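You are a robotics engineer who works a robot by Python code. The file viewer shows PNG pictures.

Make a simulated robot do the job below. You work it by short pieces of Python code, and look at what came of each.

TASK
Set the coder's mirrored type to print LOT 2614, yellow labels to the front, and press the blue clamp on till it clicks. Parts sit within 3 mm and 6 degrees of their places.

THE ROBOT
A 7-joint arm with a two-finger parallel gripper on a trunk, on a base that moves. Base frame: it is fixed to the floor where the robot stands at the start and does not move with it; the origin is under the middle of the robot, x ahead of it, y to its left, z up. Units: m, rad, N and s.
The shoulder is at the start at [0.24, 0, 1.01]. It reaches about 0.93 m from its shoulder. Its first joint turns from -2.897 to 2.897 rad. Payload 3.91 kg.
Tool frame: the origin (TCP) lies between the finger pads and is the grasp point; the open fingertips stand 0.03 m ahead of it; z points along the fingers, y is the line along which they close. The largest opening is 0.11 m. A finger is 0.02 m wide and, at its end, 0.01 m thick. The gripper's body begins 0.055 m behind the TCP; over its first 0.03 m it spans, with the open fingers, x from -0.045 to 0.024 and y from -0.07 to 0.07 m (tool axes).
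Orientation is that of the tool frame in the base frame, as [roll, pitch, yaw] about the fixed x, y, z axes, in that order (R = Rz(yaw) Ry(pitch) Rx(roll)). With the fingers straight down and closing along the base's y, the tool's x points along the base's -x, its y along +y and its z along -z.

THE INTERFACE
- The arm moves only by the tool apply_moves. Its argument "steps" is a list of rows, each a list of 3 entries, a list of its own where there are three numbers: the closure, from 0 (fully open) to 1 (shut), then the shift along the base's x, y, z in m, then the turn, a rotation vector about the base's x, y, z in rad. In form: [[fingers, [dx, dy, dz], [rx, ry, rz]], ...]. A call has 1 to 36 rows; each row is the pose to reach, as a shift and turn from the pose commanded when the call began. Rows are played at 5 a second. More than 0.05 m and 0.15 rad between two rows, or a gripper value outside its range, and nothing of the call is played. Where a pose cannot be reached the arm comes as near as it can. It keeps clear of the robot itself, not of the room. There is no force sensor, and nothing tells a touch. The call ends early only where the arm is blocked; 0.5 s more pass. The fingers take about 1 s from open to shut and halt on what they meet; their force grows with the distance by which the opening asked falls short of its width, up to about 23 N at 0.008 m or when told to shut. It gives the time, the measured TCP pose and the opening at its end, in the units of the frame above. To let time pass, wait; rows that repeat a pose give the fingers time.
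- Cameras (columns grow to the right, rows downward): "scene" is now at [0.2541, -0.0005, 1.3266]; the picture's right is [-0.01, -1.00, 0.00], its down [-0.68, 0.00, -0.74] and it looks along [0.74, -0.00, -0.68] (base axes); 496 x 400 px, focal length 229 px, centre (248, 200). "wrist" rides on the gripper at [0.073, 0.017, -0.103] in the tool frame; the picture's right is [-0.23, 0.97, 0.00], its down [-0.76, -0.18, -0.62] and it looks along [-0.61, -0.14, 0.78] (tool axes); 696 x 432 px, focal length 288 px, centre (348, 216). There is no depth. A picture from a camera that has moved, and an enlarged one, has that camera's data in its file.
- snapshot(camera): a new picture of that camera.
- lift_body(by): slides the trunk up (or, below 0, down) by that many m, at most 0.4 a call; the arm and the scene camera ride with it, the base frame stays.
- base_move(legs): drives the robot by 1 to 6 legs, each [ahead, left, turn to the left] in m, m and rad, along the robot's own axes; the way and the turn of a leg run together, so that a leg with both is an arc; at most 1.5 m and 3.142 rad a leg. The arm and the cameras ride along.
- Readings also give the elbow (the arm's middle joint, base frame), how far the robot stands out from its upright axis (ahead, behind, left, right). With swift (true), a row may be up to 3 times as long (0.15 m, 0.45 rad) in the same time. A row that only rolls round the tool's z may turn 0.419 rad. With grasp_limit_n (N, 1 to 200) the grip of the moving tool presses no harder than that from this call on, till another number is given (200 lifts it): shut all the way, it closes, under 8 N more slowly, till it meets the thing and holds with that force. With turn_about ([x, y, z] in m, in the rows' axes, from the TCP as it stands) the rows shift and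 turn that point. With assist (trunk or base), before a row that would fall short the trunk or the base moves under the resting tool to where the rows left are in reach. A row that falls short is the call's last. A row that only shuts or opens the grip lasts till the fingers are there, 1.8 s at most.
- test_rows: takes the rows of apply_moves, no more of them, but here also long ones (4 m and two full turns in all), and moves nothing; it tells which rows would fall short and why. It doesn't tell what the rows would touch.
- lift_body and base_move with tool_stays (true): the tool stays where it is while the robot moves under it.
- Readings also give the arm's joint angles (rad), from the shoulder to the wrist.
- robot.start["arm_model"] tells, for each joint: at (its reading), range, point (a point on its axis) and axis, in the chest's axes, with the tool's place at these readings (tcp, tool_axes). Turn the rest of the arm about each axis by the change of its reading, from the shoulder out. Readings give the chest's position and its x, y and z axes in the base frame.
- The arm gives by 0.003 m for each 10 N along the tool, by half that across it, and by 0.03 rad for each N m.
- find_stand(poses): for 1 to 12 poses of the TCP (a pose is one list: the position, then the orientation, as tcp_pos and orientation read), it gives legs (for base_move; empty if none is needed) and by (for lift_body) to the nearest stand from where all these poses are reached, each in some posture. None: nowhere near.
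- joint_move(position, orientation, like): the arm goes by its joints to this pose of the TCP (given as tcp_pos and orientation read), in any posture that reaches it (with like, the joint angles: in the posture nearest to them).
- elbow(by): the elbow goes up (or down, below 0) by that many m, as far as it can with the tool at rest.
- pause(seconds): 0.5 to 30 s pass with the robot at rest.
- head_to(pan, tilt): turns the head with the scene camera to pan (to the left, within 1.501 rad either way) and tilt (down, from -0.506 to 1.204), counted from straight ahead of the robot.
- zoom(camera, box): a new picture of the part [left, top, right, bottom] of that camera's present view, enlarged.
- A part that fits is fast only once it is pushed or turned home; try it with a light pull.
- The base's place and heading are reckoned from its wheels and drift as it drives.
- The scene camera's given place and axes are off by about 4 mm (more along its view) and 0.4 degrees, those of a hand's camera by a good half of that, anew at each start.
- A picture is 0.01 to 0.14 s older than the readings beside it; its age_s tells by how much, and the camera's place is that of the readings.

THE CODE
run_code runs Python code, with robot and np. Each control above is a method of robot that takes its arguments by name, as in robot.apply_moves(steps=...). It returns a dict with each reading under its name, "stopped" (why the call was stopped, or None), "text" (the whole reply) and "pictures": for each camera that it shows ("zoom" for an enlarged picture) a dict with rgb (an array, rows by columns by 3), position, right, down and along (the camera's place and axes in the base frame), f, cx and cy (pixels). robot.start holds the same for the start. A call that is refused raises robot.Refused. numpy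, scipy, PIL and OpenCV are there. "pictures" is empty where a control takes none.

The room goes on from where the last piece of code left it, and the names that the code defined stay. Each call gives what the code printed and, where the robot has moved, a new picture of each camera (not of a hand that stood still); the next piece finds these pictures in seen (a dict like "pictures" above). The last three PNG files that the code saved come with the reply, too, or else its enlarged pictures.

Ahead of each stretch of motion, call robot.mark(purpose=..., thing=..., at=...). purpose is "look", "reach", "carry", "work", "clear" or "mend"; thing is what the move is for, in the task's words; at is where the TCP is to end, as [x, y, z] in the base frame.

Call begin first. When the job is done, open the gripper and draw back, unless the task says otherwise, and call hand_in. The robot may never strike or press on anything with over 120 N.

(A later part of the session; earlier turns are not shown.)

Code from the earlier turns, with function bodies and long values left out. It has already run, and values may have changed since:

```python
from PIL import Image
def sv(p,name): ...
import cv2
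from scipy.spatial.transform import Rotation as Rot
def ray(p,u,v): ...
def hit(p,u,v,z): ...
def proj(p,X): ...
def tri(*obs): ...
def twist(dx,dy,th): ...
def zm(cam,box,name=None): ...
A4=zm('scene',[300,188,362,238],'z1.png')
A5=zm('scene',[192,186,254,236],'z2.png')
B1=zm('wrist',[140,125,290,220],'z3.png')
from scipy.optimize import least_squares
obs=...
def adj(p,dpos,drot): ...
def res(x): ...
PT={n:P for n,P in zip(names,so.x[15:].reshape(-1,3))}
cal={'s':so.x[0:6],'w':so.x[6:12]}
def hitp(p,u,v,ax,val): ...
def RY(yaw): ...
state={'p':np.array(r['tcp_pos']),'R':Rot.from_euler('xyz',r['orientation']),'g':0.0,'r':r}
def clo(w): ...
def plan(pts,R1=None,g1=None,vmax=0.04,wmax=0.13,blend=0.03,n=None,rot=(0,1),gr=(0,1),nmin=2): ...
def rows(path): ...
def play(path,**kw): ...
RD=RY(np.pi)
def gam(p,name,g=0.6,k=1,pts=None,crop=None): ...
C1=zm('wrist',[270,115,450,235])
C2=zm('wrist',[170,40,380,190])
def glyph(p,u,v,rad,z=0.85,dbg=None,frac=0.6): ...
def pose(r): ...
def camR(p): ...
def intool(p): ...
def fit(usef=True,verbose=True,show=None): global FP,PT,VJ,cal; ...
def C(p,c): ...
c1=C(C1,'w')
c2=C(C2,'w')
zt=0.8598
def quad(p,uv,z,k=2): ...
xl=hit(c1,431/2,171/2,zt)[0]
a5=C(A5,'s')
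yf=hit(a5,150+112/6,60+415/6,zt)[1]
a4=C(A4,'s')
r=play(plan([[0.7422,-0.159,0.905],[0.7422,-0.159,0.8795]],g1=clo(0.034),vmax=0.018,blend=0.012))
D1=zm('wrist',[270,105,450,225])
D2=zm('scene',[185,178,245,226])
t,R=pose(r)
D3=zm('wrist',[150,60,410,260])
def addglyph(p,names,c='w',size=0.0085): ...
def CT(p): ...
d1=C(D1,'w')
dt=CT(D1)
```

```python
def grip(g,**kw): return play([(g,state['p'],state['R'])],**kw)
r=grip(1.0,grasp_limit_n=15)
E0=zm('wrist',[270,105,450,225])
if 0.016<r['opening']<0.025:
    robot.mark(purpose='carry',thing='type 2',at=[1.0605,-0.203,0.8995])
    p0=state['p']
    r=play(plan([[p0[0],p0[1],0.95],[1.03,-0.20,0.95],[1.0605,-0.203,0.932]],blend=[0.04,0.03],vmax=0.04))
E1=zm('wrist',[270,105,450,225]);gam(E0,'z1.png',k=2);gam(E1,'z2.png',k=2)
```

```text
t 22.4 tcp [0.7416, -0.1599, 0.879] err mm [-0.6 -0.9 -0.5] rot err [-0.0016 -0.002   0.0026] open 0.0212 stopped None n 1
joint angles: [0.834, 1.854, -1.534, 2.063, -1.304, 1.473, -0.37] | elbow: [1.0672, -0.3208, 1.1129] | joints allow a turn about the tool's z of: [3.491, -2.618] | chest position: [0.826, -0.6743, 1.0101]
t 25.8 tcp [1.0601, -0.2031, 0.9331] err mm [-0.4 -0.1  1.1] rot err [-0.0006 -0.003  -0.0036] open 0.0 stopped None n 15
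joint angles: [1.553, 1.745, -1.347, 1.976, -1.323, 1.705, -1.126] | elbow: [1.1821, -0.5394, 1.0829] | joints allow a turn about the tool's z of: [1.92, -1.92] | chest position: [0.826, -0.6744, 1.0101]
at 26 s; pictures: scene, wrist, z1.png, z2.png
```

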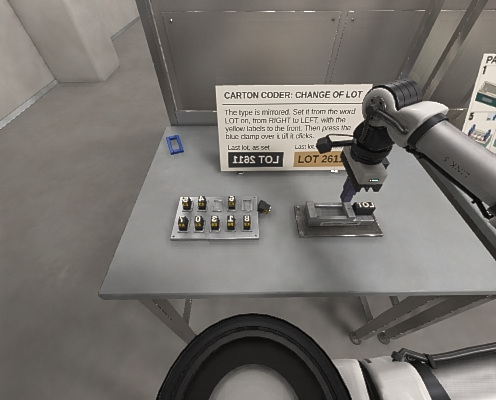

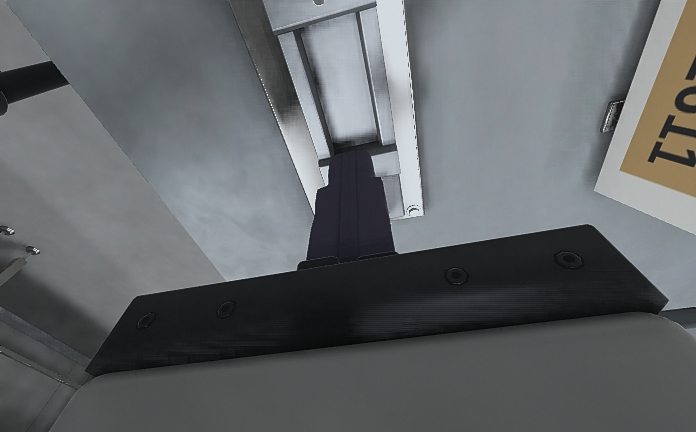

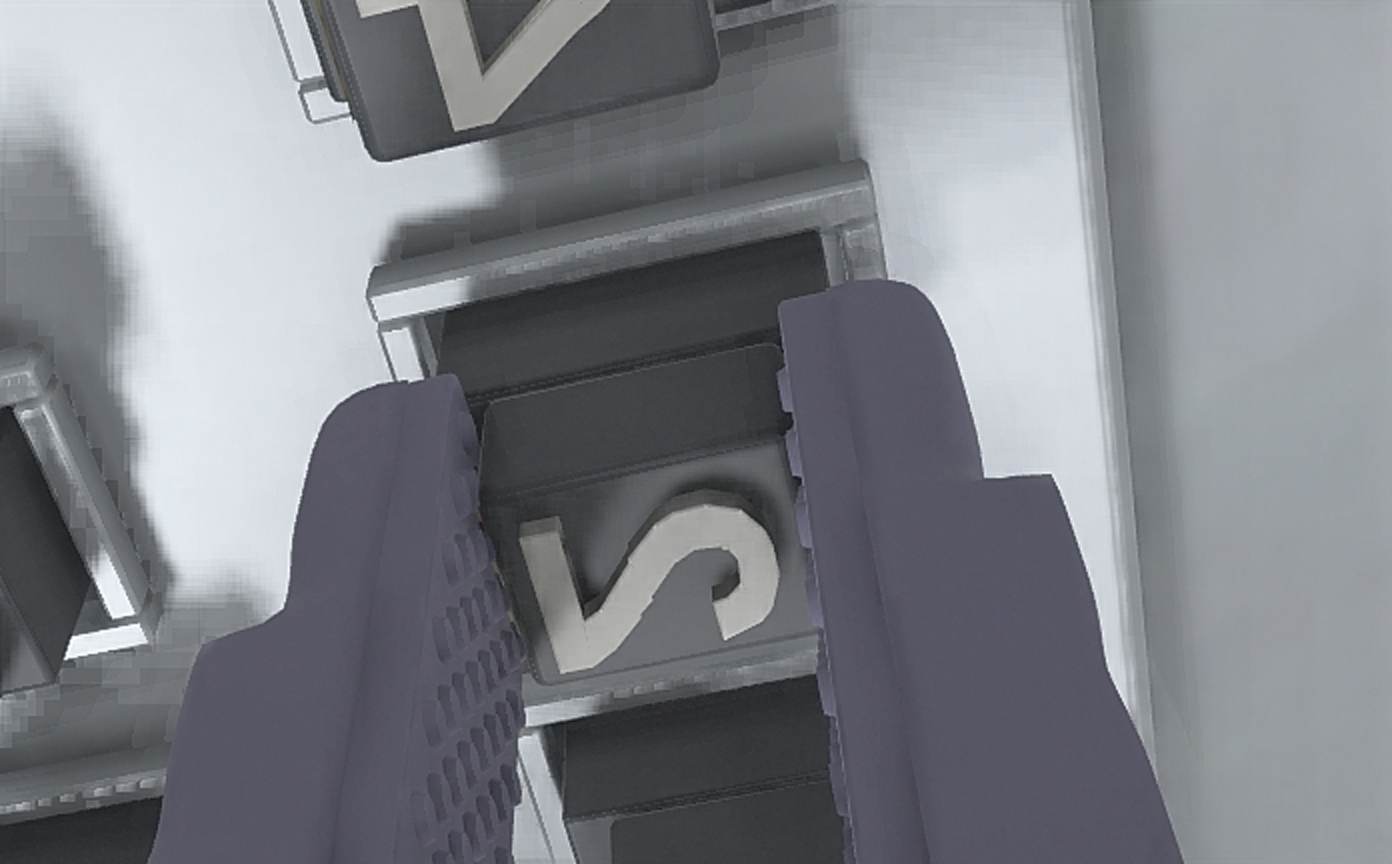

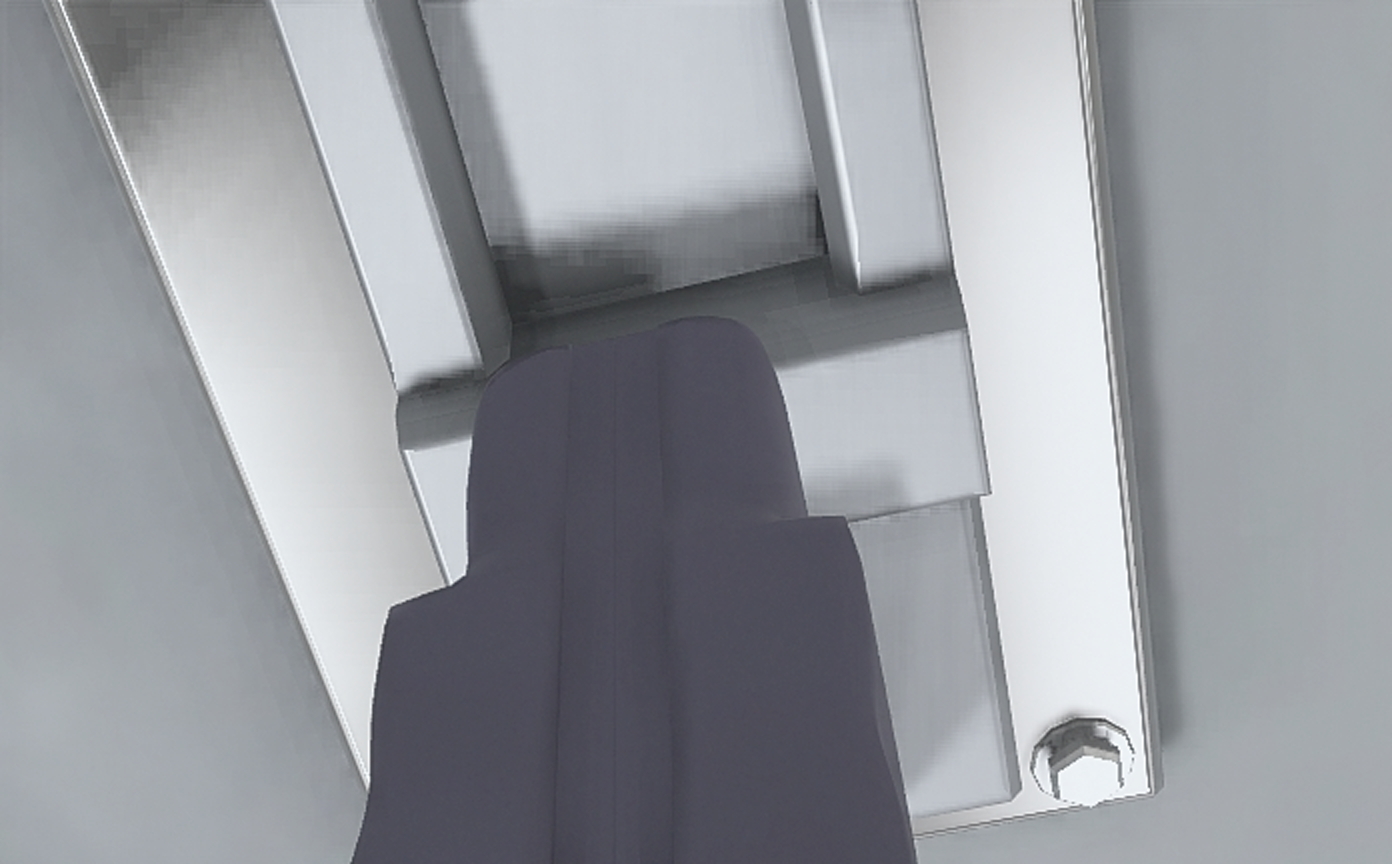

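```python
F1=zm('scene',[238,186,288,226]);gam(F1,'z1.png',k=2.5)
F2=zm('scene',[170,180,280,250]);gam(F2,'z2.png',k=2.5)
F3=zm('wrist',[230,0,470,230]);gam(F3,'z3.png',k=2)
```

```text
at 26 s; pictures: z1.png, z2.png, z3.png
```

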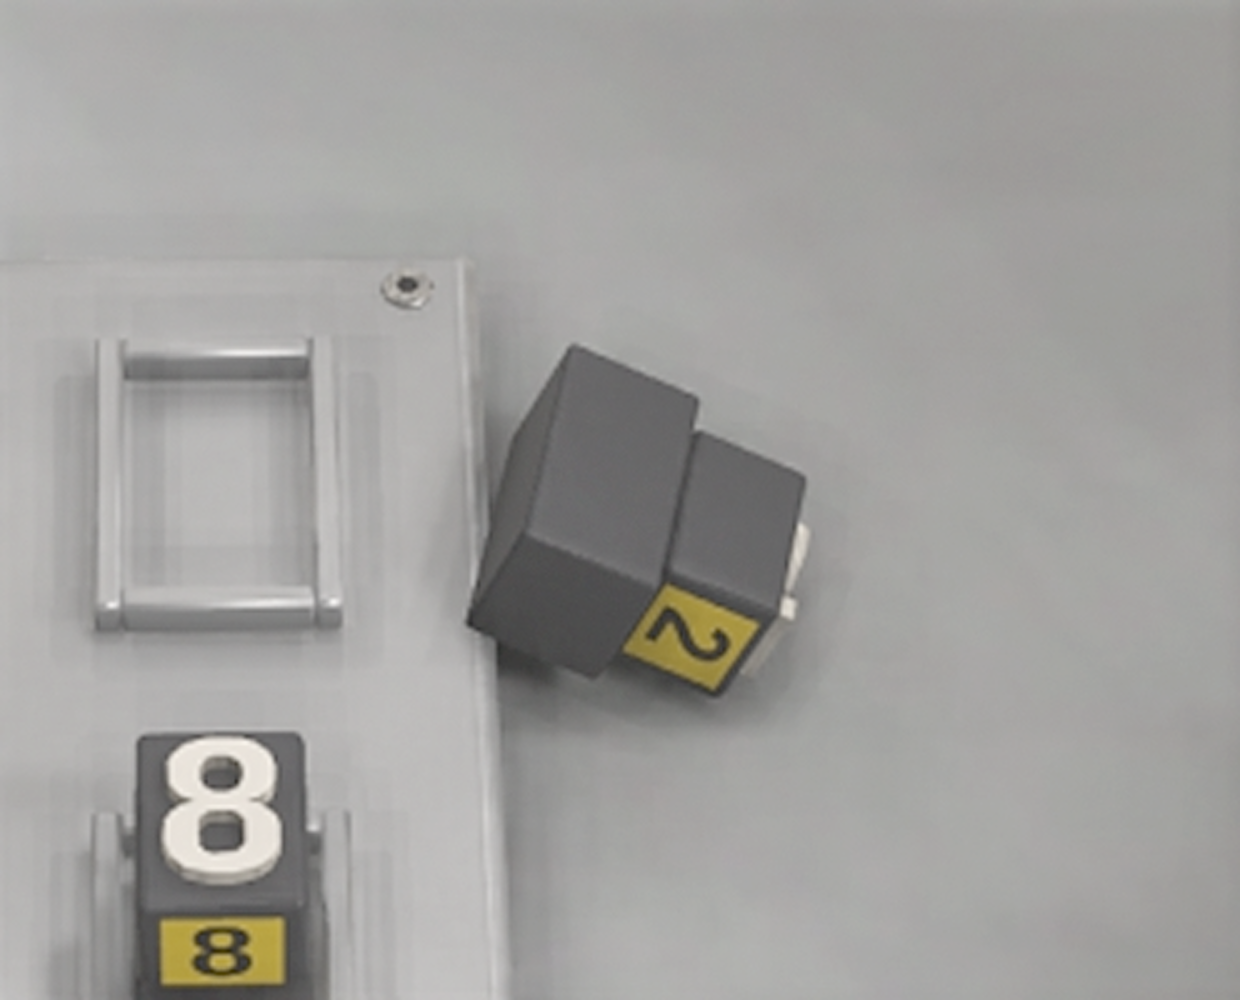

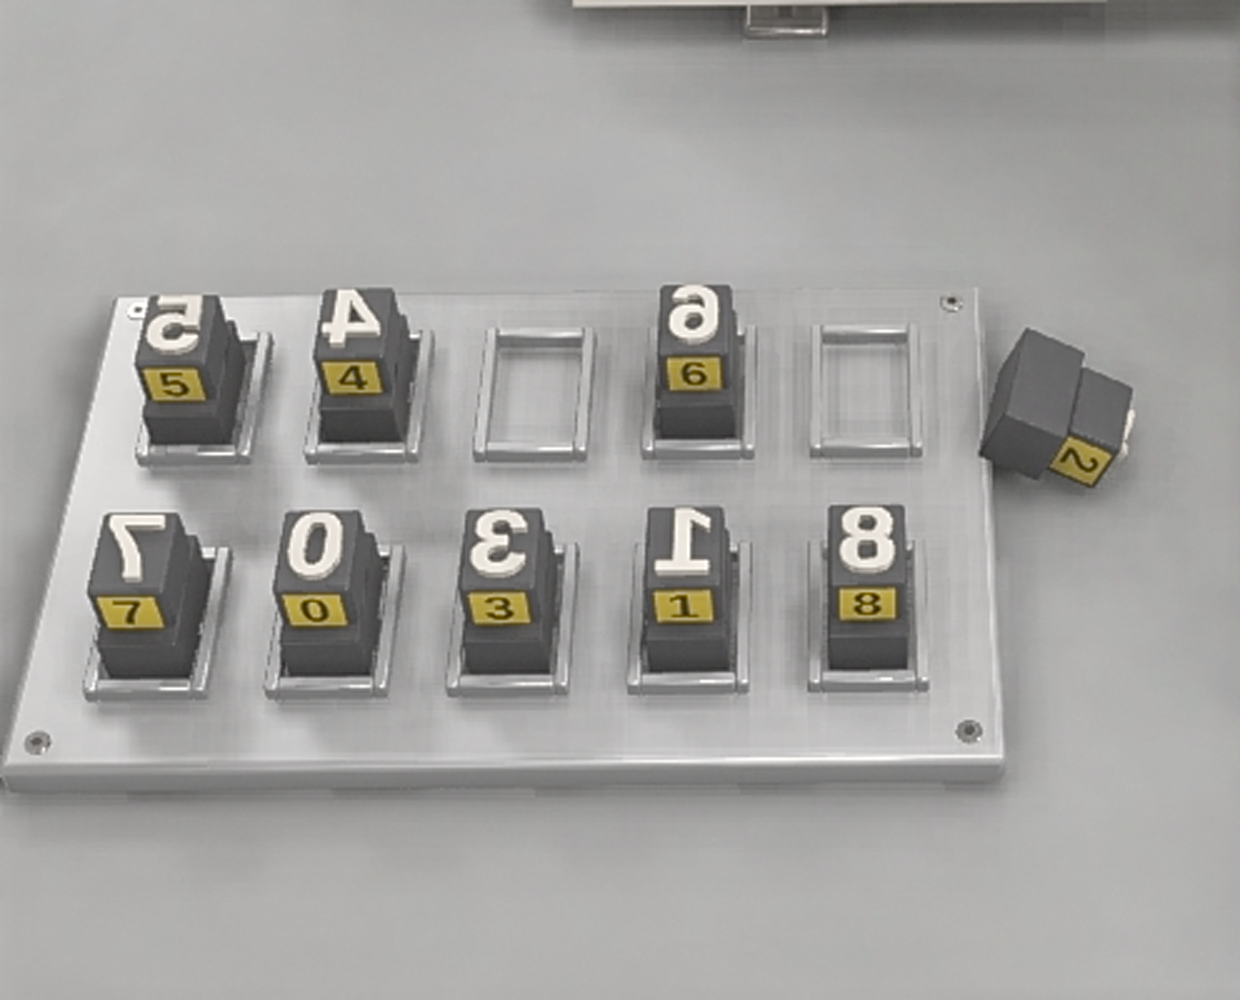

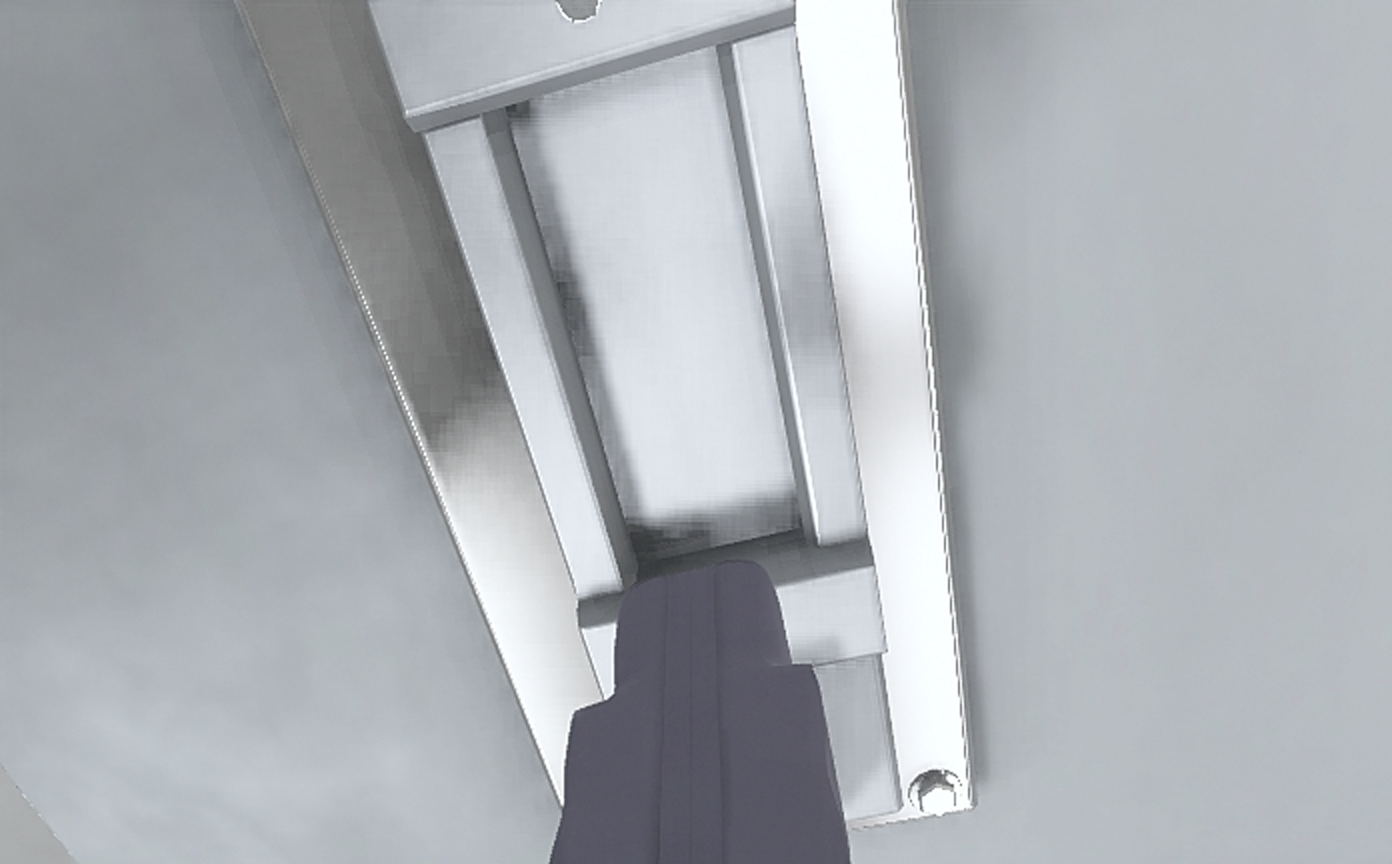

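```python
obs['LFR']=[(A4,'s',1,138,236),(B1,'w',1,455,209),(F3,'w',1,405/2,119/2)]
obs['LBR']=[(A4,'s',1,103,106),(F3,'w',1,796/2,8/2)]
obs['RFL']=[(A4,'s',1,389,232),(B1,'w',1,255,256),(F3,'w',1,579/2,631/2)]
obs['RBL']=[(A4,'s',1,343,103),(B1,'w',1,331,368),(F3,'w',1,874/2,566/2)]
obs['RBR']=[(A4,'s',1,396,103),(B1,'w',1,293,377),(F3,'w',1,887/2,652/2)]
obs['hL'].append((F3,'w',1,578/2,-1/2))
so=fit(True,show=['2','6','4','1','hL','hR','LFR','LBR','RFL','RBL','RBR','tBR','tFR'])
f2=C(F2,'s')
for n in ['6','4','1','8','3','0']:
    u,v=proj(f2,PT[n]);o=glyph(F2,u,v,13);print(n,hit(f2,*o[0],PT[n][2])-PT[n] if o else None)
f1=C(F1,'s')
bw,bd,bh,hw,hd,H=0.0085,0.015,0.016,0.0082,0.0107,0.030
cor=[((-bw,bd,0),(575,345)),((-bw,bd,bh),(700,397)),((-bw,-bd,bh),(660,590)),((-bw,-bd,0),(527,535)),((bw,-bd,0),(467,625)),((bw,-bd,bh),(597,680)),
((-hw,hd,H),(807,478)),((-hw,hd,bh),(700,430)),((-hw,-hd,H),(776,615)),((-hw,-hd,bh),(668,575)),((hw,-hd,H),(718,699))]
M=np.array([c[0] for c in cor]);U=np.array([c[1] for c in cor])/2.5
tz=hitp(f2,500/2.5,790/2.5,1,hit(f2,500/2.5,762/2.5,0.8305)[1]);print('table z',tz)
def rs(x):
    R=Rot.from_rotvec(x[3:6]);X=R.apply(M*x[6])+x[:3]
    low=R.apply(np.array([[hw,-hd,H],[hw,hd,H]])*x[6])+x[:3]
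    return np.r_[(proj(f1,X)-U).ravel()/1.0,(low[:,2].min()-0.8245)/0.0005,(x[6]-1)/0.05]
s=least_squares(rs,np.r_[0.86,-0.165,0.835,(Rot.from_euler('z',-0.35)*Rot.from_euler('y',1.7)).as_rotvec(),1],x_scale=0.001)
Rp=Rot.from_rotvec(s.x[3:6]);pp=s.x[:3];print(pp,s.x[6],np.abs(s.fun).max());print(Rp.as_matrix());print(Rp.apply(M)+pp)
print('tray right edge',hit(f1,470/2.5,262/2.5,0.8305),hit(f1,490/2.5,800/2.5,0.8305))
```

```text
cal [-0.0041 -0.0019  0.0054 -0.0057 -0.0051 -0.0028 -0.0029 -0.0005  0.0013
 -0.0009 -0.0006  0.0014  0.0097 -0.0029 -0.024  -0.0004  0.0009 -0.0005] maxres 2.07447275103263 cost 22.915021732505977
tBR [ 0.8472 -0.1293  0.8308] sd [0.8218 0.7066 1.5364]
tFR [ 0.8471 -0.2559  0.8311] sd [0.7724 0.8992 2.0004]
6 [ 0.7855 -0.1596  0.8617] sd [0.6801 0.6    1.3642]
hL [ 0.9892 -0.2024  0.866 ] sd [0.8015 0.6975 1.5447]
hR [ 1.0811 -0.2026  0.8667] sd [1.3145 1.0991 1.9584]
2 [ 0.745  -0.1598  0.8617] sd [0.6721 0.5831 1.3628]
4 [ 0.7044 -0.1597  0.8619] sd [0.6699 0.5976 1.4124]
1 [ 0.7856 -0.2262  0.8615] sd [0.6573 0.8539 1.7521]
LFR [ 0.9963 -0.2284  0.8658] sd [0.8115 0.6952 1.5278]
LBR [ 0.9965 -0.1764  0.8658] sd [0.8378 0.7826 1.7115]
RFL [ 1.0737 -0.2285  0.8663] sd [1.0566 0.7738 1.6462]
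RBL [ 1.0741 -0.1769  0.8662] sd [1.1702 0.8782 1.8435]
RBR [ 1.0915 -0.1765  0.8655] sd [1.2497 0.9098 1.8692]
6 [0.0001 0.0001 0.    ]
4 [ 0.0002 -0.0002  0.    ]
1 [-0.0001 -0.0001  0.    ]
8 [ 0.0001 -0.      0.    ]
3 [0.     0.0001 0.    ]
0 [0.     0.0001 0.    ]
table z [ 0.7435 -0.2618  0.8189]
[ 0.8581 -0.169   0.8428] 0.9664700844488112 3.1538462742402658
[[-0.3585  0.2243  0.9062]
 [ 0.029   0.9729 -0.2294]
 [-0.9331 -0.0559 -0.3553]]
[[ 0.8645 -0.1546  0.8499]
 [ 0.879  -0.1583  0.8442]
 [ 0.8723 -0.1875  0.8459]
 [ 0.8578 -0.1838  0.8515]
 [ 0.8517 -0.1833  0.8357]
 [ 0.8662 -0.187   0.83  ]
 [ 0.8907 -0.1657  0.8392]
 [ 0.878  -0.1625  0.8441]
 [ 0.8859 -0.1865  0.8404]
 [ 0.8732 -0.1833  0.8453]
 [ 0.88   -0.186   0.8251]]
tray right edge [ 0.8546 -0.1257  0.8305] [ 0.8537 -0.2023  0.8305]
at 26 s; pictures: none, as the robot has not moved
```

```python
def rs(x):
    R=Rot.from_rotvec(x[3:6]);X=R.apply(M*x[6])+x[:3]
    # the lower side face of the foot rests on the tray's edge, at its front end
    a,b=X[4],X[5];zc=a[2]+(b[2]-a[2])*(0.8538-a[0])/(b[0]-a[0])
    return np.r_[(proj(f1,X)-U).ravel()/1.0,(zc-0.8305)/0.0005,(x[6]-1)/0.05]
s=least_squares(rs,s.x,x_scale=0.001)
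Rp=Rot.from_rotvec(s.x[3:6]);pp=s.x[:3];print(pp,s.x[6],np.abs(s.fun).max());print(Rp.as_matrix());print(Rp.apply(M*s.x[6])+pp)
def Rlean(L): return Rot.from_euler('y',-np.radians(L))*RD   # fingers point to +x and down
print(Rlean(70).as_matrix())
def trow(p,R,g=0.5): return [g,[float(v) for v in np.array(p)-state['p']],[float(v) for v in (R*state['R'].inv()).as_rotvec()]]
for L in [50,60,65,70]:
    Rg=Rp*Rlean(76);zt_=Rg.apply([0,0,1]);tip=pp+Rp.apply([0,0,0.026])
    Rq=Rlean(L);zq=Rq.apply([0,0,1])
    t=robot.test_rows(steps=[trow(tip-zt_*0.08,Rg),trow(tip-zt_*0.03,Rg),trow(tip-zt_*0.03+[0,0,0.08],Rg),trow([0.96,-0.2,0.97],RD),trow(np.array([1.06,-0.2025,0.92])-zq*0.03,Rq),trow(np.array([1.06,-0.2025,0.877])-zq*0.03,Rq)])
    print(L,t['text'])
```

```text
[ 0.8585 -0.165   0.838 ] 0.9760625268892869 3.15425814712529
[[-0.3585  0.2243  0.9062]
 [ 0.029   0.9729 -0.2294]
 [-0.9331 -0.0559 -0.3553]]
[[ 0.8647 -0.151   0.845 ]
 [ 0.8789 -0.1546  0.8394]
 [ 0.8723 -0.1831  0.841 ]
 [ 0.8582 -0.1795  0.8466]
 [ 0.8522 -0.179   0.8311]
 [ 0.8664 -0.1826  0.8256]
 [ 0.8902 -0.1618  0.8345]
 [ 0.8778 -0.1587  0.8394]
 [ 0.8855 -0.1822  0.8357]
 [ 0.8732 -0.179   0.8405]
 [ 0.8798 -0.1817  0.8207]]
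[[-0.342  -0.      0.9397]
 [ 0.      1.      0.    ]
 [-0.9397  0.     -0.342 ]]
50 every row is in reach
60 every row is in reach
65 every row is in reach
70 would fall short: row 5 (row 5: joint 2, 6 at its end (1 is at the shoulder); short by 0.003 m and 0.07 rad; another posture of the arm reaches the last pose; with assist the robot looks for a place from which the rows are in reach)
at 26 s; pictures: scene, wrist
```

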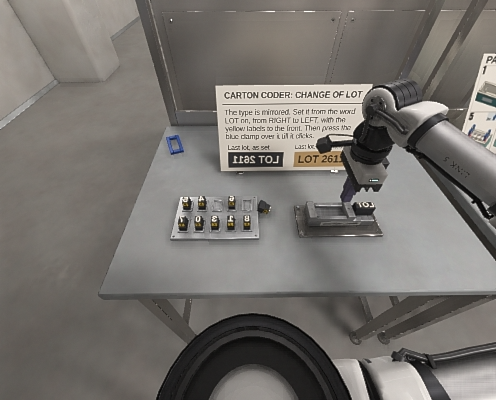

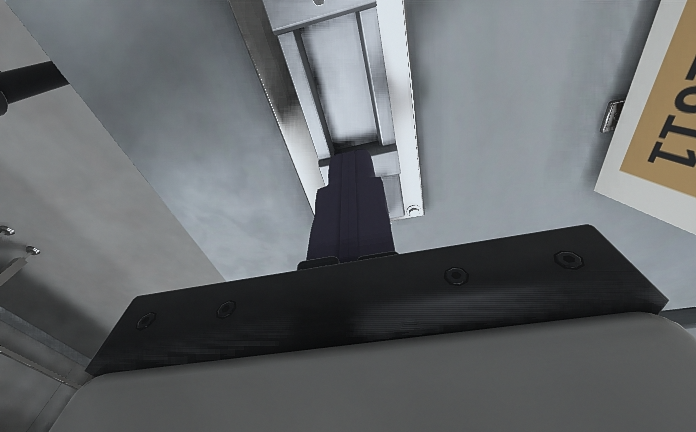

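```python
G1=zm('scene',[305,115,405,210]);g1=C(G1,'s')
t,R=pose(state['r'])
pts=[[0.0724,0.017,-0.1032],[0,0,0.03],[0,0,-0.135],[0.024,-0.07,-0.055],[-0.045,-0.07,-0.055],[-0.024,-0.07,-0.055],[0.112,0.022,-0.119]]
uv=proj(g1,R.apply(pts)+t);print(uv*2.5)
gam(G1,'z1.png',k=2.5,pts=uv)
f3=C(F3,'w')
print('pocket: wall tops')
for zz in [0.860]:
    for uv in [(485,120),(623,590),(735,45),(820,543),(426,132),(579,600),(798,28),(868,538)]: print(uv,hit(f3,uv[0]/2,uv[1]/2,zz))
print('floor')
for uv in [(510,118),(638,562),(714,48),(802,530)]: print(uv,hit(f3,uv[0]/2,uv[1]/2,0.850),hitp(f3,uv[0]/2,uv[1]/2,0,1.0739))
print(hitp(f3,579/2,600/2,0,1.0739),hitp(f3,868/2,538/2,0,1.0739))
```

```text
[[ 329.508   361.2522]
 [ 515.1685  886.7001]
 [ 811.5303  266.8054]
 [ 641.8802  869.6466]
 [1021.7342  865.6051]
 [ 906.1596  866.8348]
 [ 132.5235  277.1914]]
pocket: wall tops
(485, 120) [ 0.999  -0.2192  0.86  ]
(623, 590) [ 1.0712 -0.22    0.86  ]
(735, 45) [ 0.9988 -0.1844  0.86  ]
(820, 543) [ 1.0706 -0.1847  0.86  ]
(426, 132) [ 0.9985 -0.2275  0.86  ]
(579, 600) [ 1.0713 -0.2282  0.86  ]
(798, 28) [ 0.999  -0.1761  0.86  ]
(868, 538) [ 1.0716 -0.1766  0.86  ]
floor
(510, 118) [ 1.0003 -0.2174  0.85  ] [ 1.0739 -0.3801 -0.1745]
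(638, 562) [ 1.0713 -0.2176  0.85  ] [ 1.0739 -0.2186  0.8443]
(714, 48) [ 0.9992 -0.1871  0.85  ] [ 1.0739 -0.1799 -0.2929]
(802, 530) [ 1.0722 -0.1873  0.85  ] [ 1.0739 -0.1873  0.8463]
[ 1.0739 -0.2294  0.8546] [ 1.0739 -0.1763  0.8554]
at 26 s; pictures: z1.png
```

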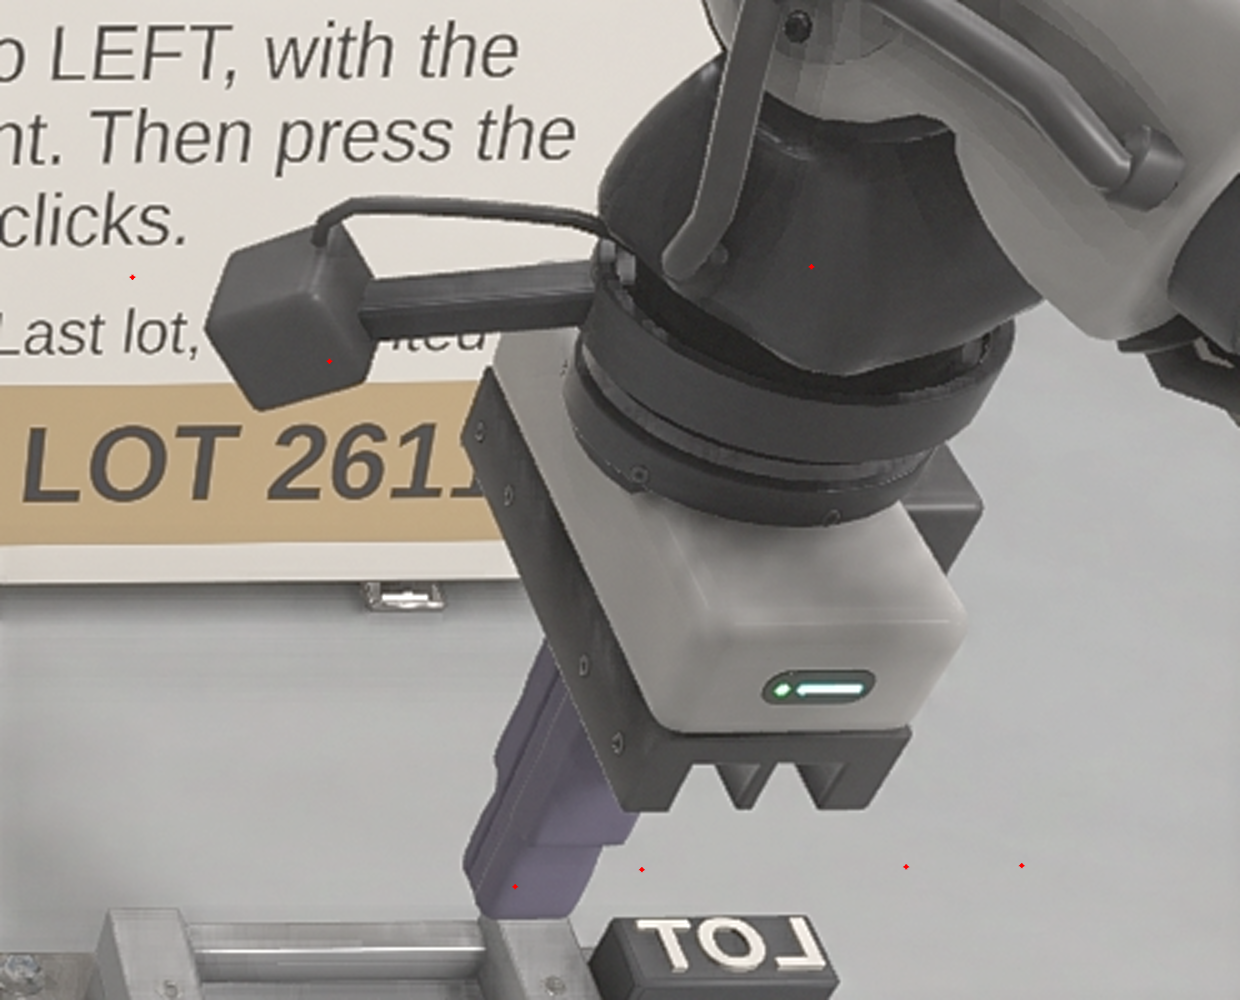

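```python
H1=zm('wrist',[310,115,410,180]);H2=zm('wrist',[265,0,385,70]);H3=zm('scene',[303,196,353,228])
def enh(p,name,k=2,lo=2,hi=98):
    a=p['rgb'].astype(float).mean(2);l,h=np.percentile(a,[lo,hi]);a=np.clip((a-l)/(h-l),0,1)**0.7
    a=cv2.createCLAHE(3.0,(4,4)).apply((a*255).astype('uint8'))
    Image.fromarray(cv2.resize(a,None,fx=k,fy=k,interpolation=cv2.INTER_CUBIC)).save(name)
enh(H1,'z1.png');enh(H2,'z2.png');enh(H3,'z3.png',k=2.5)
d1=C(D1,'w')
print([hit(d1,u/2,v/2,0.8463) for u,v in [(432,408),(831,315),(867,524)]])
```

```text
[array([ 0.7365, -0.1738,  0.8463]), array([ 0.7358, -0.1445,  0.8463]), array([ 0.7533, -0.1446,  0.8463])]
at 26 s; pictures: z1.png, z2.png, z3.png
```

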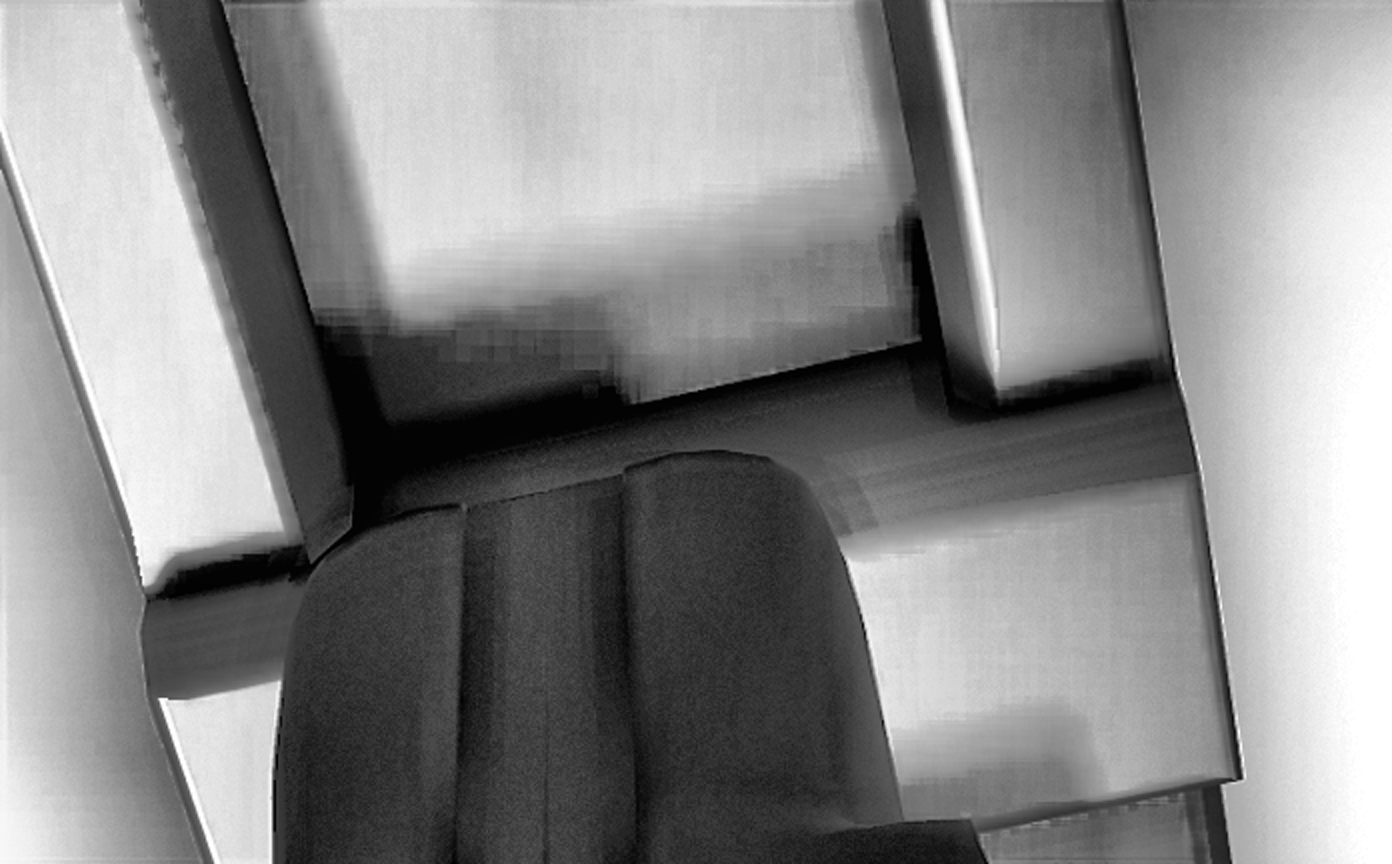

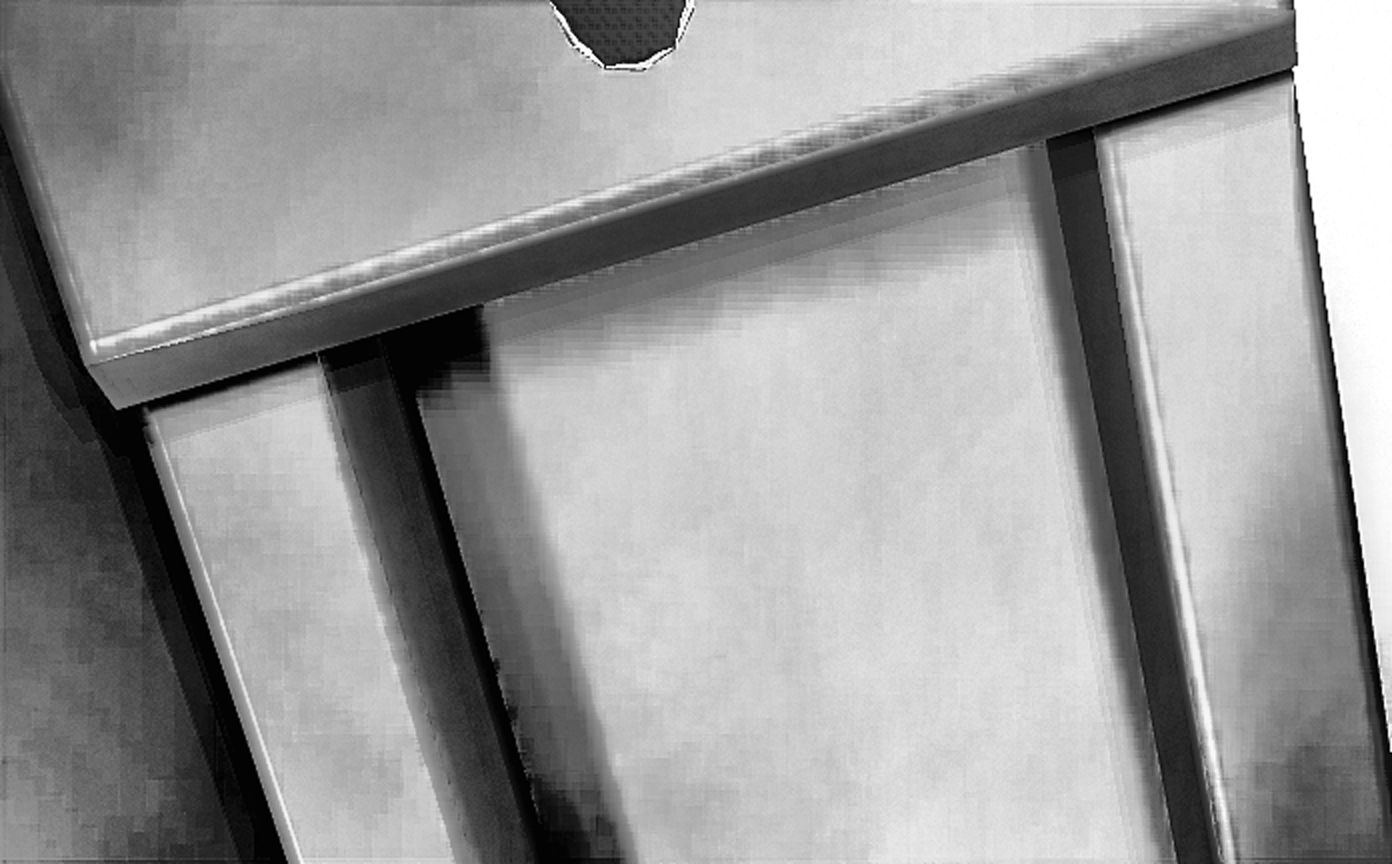

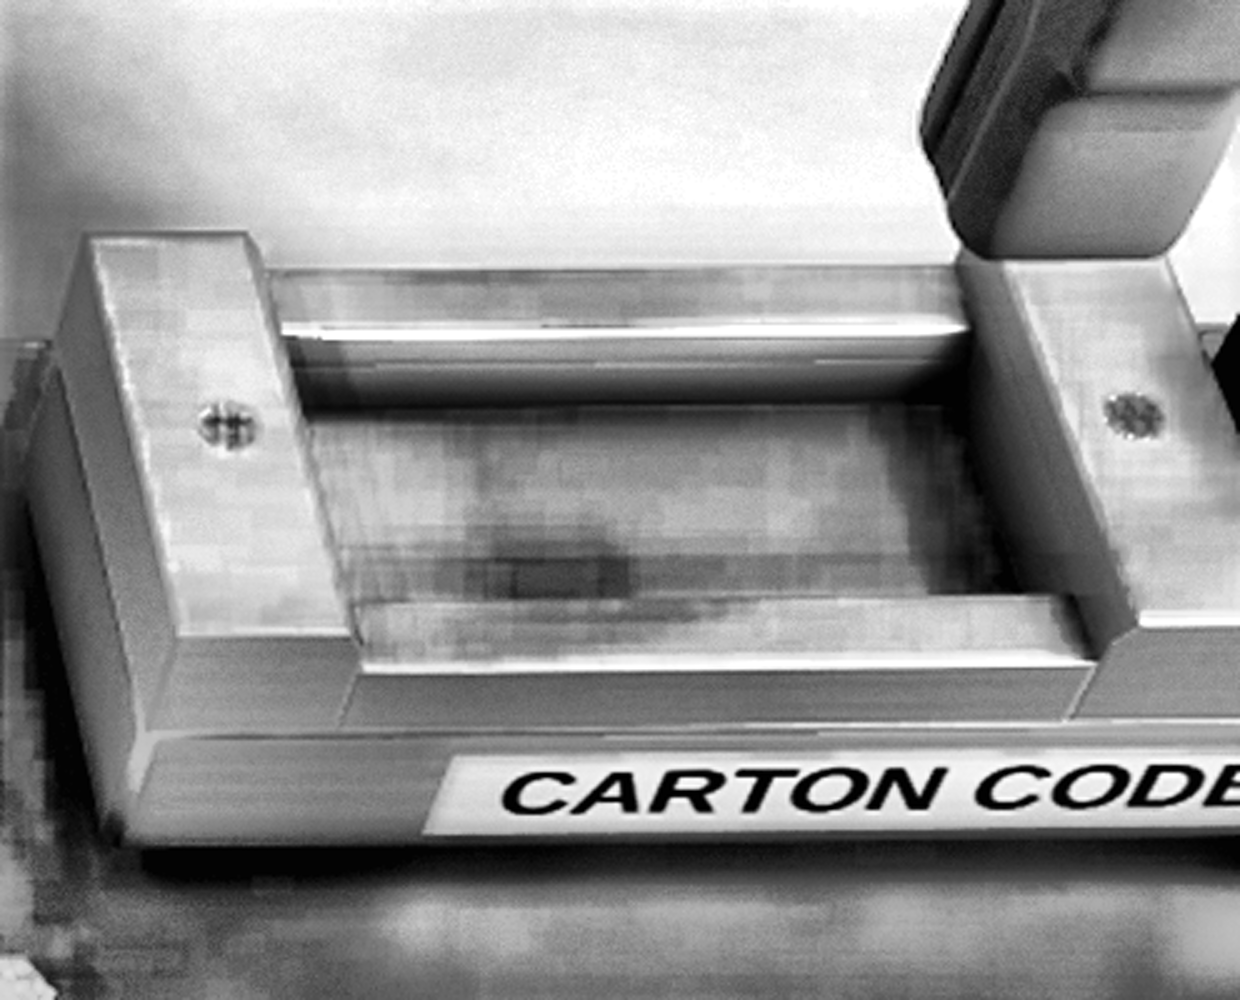

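```python
h3=C(H3,'s');h1=C(H1,'w');h2=C(H2,'w')
for uv in [(176,637),(352,637),(363,672),(338,733),(1138,628),(1097,662),(1066,720)]: print(uv,hitp(h3,uv[0]/2.5,uv[1]/2.5,1,-0.2286))
print('wrist floor corners',hit(h1,348/2,450/2,0.850),hit(h1,922/2,340/2,0.850))
print('wrist side lines',hit(h1,224/2,0,0.850),hit(h1,884/2,0,0.850),hit(h2,385/2,338/2,0.850),hit(h2,1046/2,142/2,0.850))
print('chamfer',hitp(h1,352/2,522/2,0,1.0715),hitp(h1,947/2,415/2,0,1.0715),hitp(h1,305/2,568/2,0,1.0715),hitp(h1,1000/2,410/2,0,1.0715))
print('left chamfer foot',hit(h2,119/2,410/2,0.861),hit(h2,1296/2,66/2,0.861))
```

```text
(176, 637) [ 0.9791 -0.2286  0.866 ]
(352, 637) [ 0.9966 -0.2286  0.8656]
(363, 672) [ 0.999  -0.2286  0.8598]
(338, 733) [ 0.9988 -0.2286  0.8494]
(1138, 628) [ 1.0741 -0.2286  0.8656]
(1097, 662) [ 1.0719 -0.2286  0.86  ]
(1066, 720) [ 1.072  -0.2286  0.8502]
wrist floor corners [ 1.0706 -0.218   0.85  ] [ 1.0716 -0.188   0.85  ]
wrist side lines [ 1.0467 -0.2176  0.85  ] [ 1.0541 -0.1868  0.85  ] [ 0.9991 -0.2183  0.85  ] [ 0.999  -0.1869  0.85  ]
chamfer [ 1.0715 -0.2178  0.8565] [ 1.0715 -0.1875  0.8592] [ 1.0715 -0.2201  0.8604] [ 1.0715 -0.185   0.86  ]
left chamfer foot [ 0.9981 -0.2288  0.861 ] [ 0.9982 -0.1763  0.861 ]
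at 26 s; pictures: none, as the robot has not moved
```

```python
Lg=75
Rg=Rp*Rlean(Lg);zg=Rg.apply([0,0,1]);tipg=pp+Rp.apply([0.0015,0,0.0268]);tcpg=tipg-0.03*zg
print(Rg.as_matrix(),tipg,tcpg)
robot.mark(purpose='mend',thing='type 2, fallen beside the tray',at=[float(v) for v in tcpg])
pre=tcpg-0.035*zg
pa=plan([[0.95,-0.187,0.935],pre],Rg,clo(0.042),blend=0.04,vmax=0.03,gr=(0,0.6))
print(robot.test_rows(steps=rows(pa))['text'])
r=play(pa,grasp_limit_n=200)
I1=zm('wrist',[270,85,450,205]);gam(I1,'z1.png',k=2)
I2=zm('scene',[240,160,330,232]);gam(I2,'z2.png',k=2)
```

```text
[[-0.7825  0.2243 -0.5808]
 [ 0.2141  0.9729  0.0874]
 [ 0.5847 -0.0559 -0.8093]] [ 0.8822 -0.1712  0.8271] [ 0.8996 -0.1738  0.8514]
every row is in reach
t 28.1 tcp [0.9185, -0.1782, 0.8791] err mm [-1.4774 -1.3679 -0.621 ] rot err [-0.003  -0.0029  0.0009] open 0.0424 stopped None n 9
joint angles: [1.491, 1.436, -1.389, 2.046, -1.124, 1.398, -0.794] | elbow: [1.1852, -0.5154, 0.9666] | joints allow a turn about the tool's z of: [2.618, -2.269] | chest position: [0.826, -0.6743, 1.0101]
at 28 s; pictures: scene, wrist, z1.png, z2.png
```

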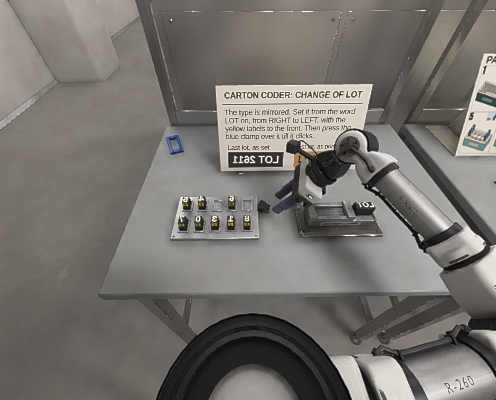

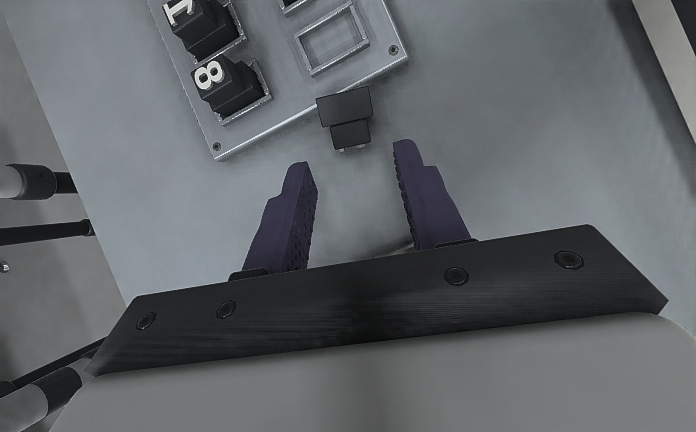

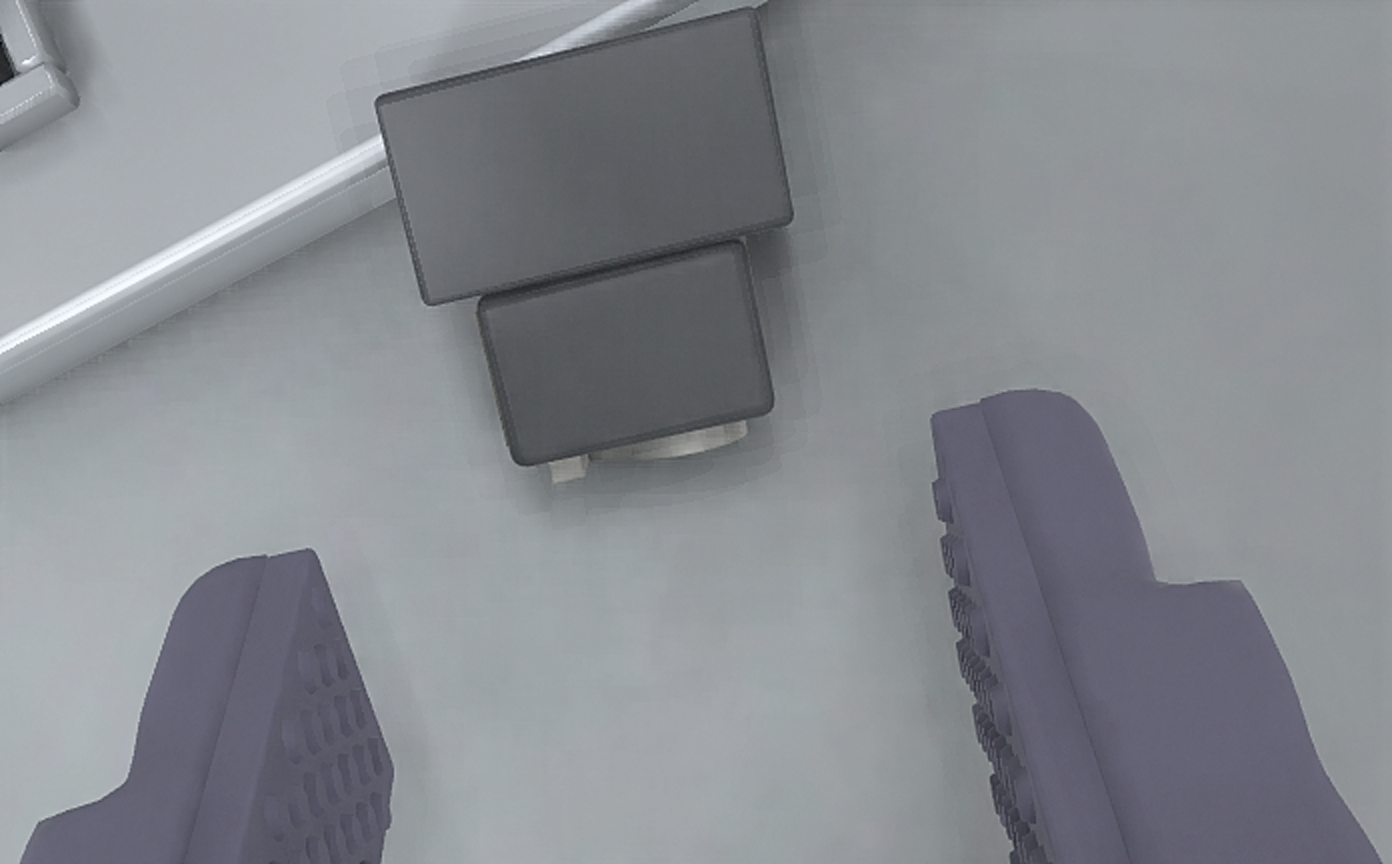

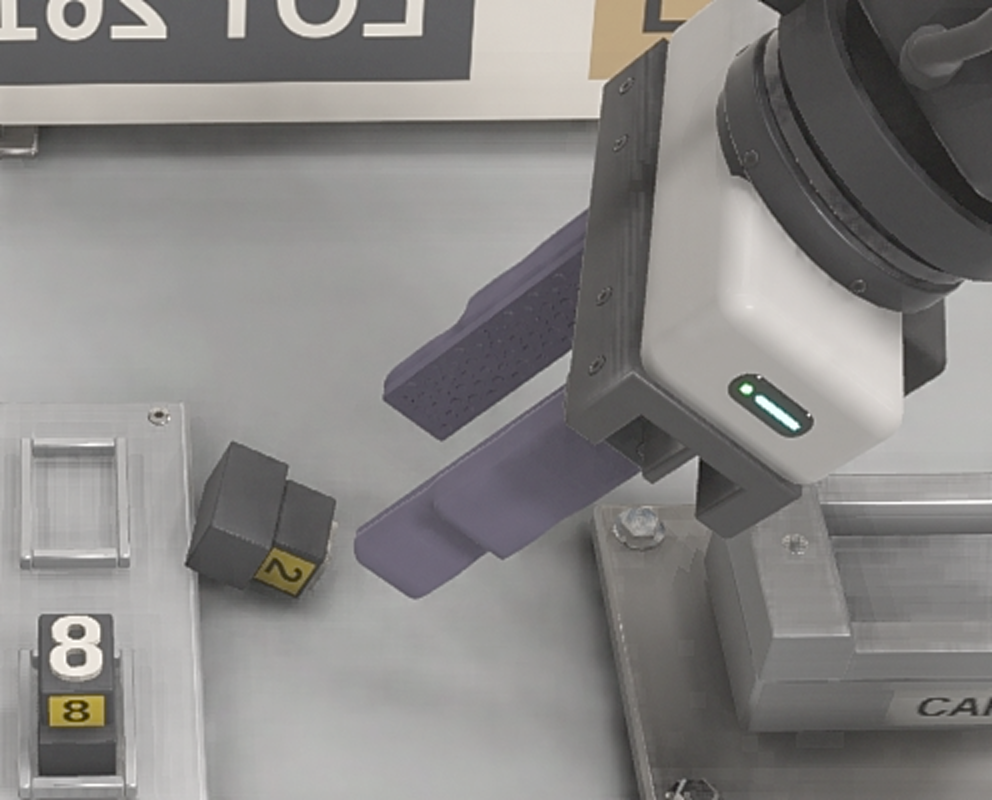

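```python
I3=zm('wrist',[180,30,420,180]);gam(I3,'z1.png',k=2)
def blob(p,u,v,rad,dark=True):
    g=cv2.GaussianBlur(p['rgb'].astype(float).mean(2),(0,0),1.0)
    yy,xx=np.mgrid[:g.shape[0],:g.shape[1]]
    for it in range(4):
        roi=(xx+.5-u)**2+(yy+.5-v)**2<rad**2
        w=(np.percentile(g[roi],50)-g) if dark else (g-np.percentile(g[roi],50))
        w=np.clip(w,0,None)*roi
        u,v=((xx+.5)*w).sum()/w.sum(),((yy+.5)*w).sum()/w.sum()
    return u,v
i3=C(I3,'w')
for n in ['tBR','tFR']: print(n,proj(i3,PT[n])*2)
addglyph(I3,['8'])
```

```text
tBR [1231.4552  122.1833]
tFR [205.8932 679.5695]
8 (np.float64(81.0), np.float64(134.7)) (array([ 83.6168, 129.8676]), np.float64(119.02982957835042))
at 28 s; pictures: z1.png
```

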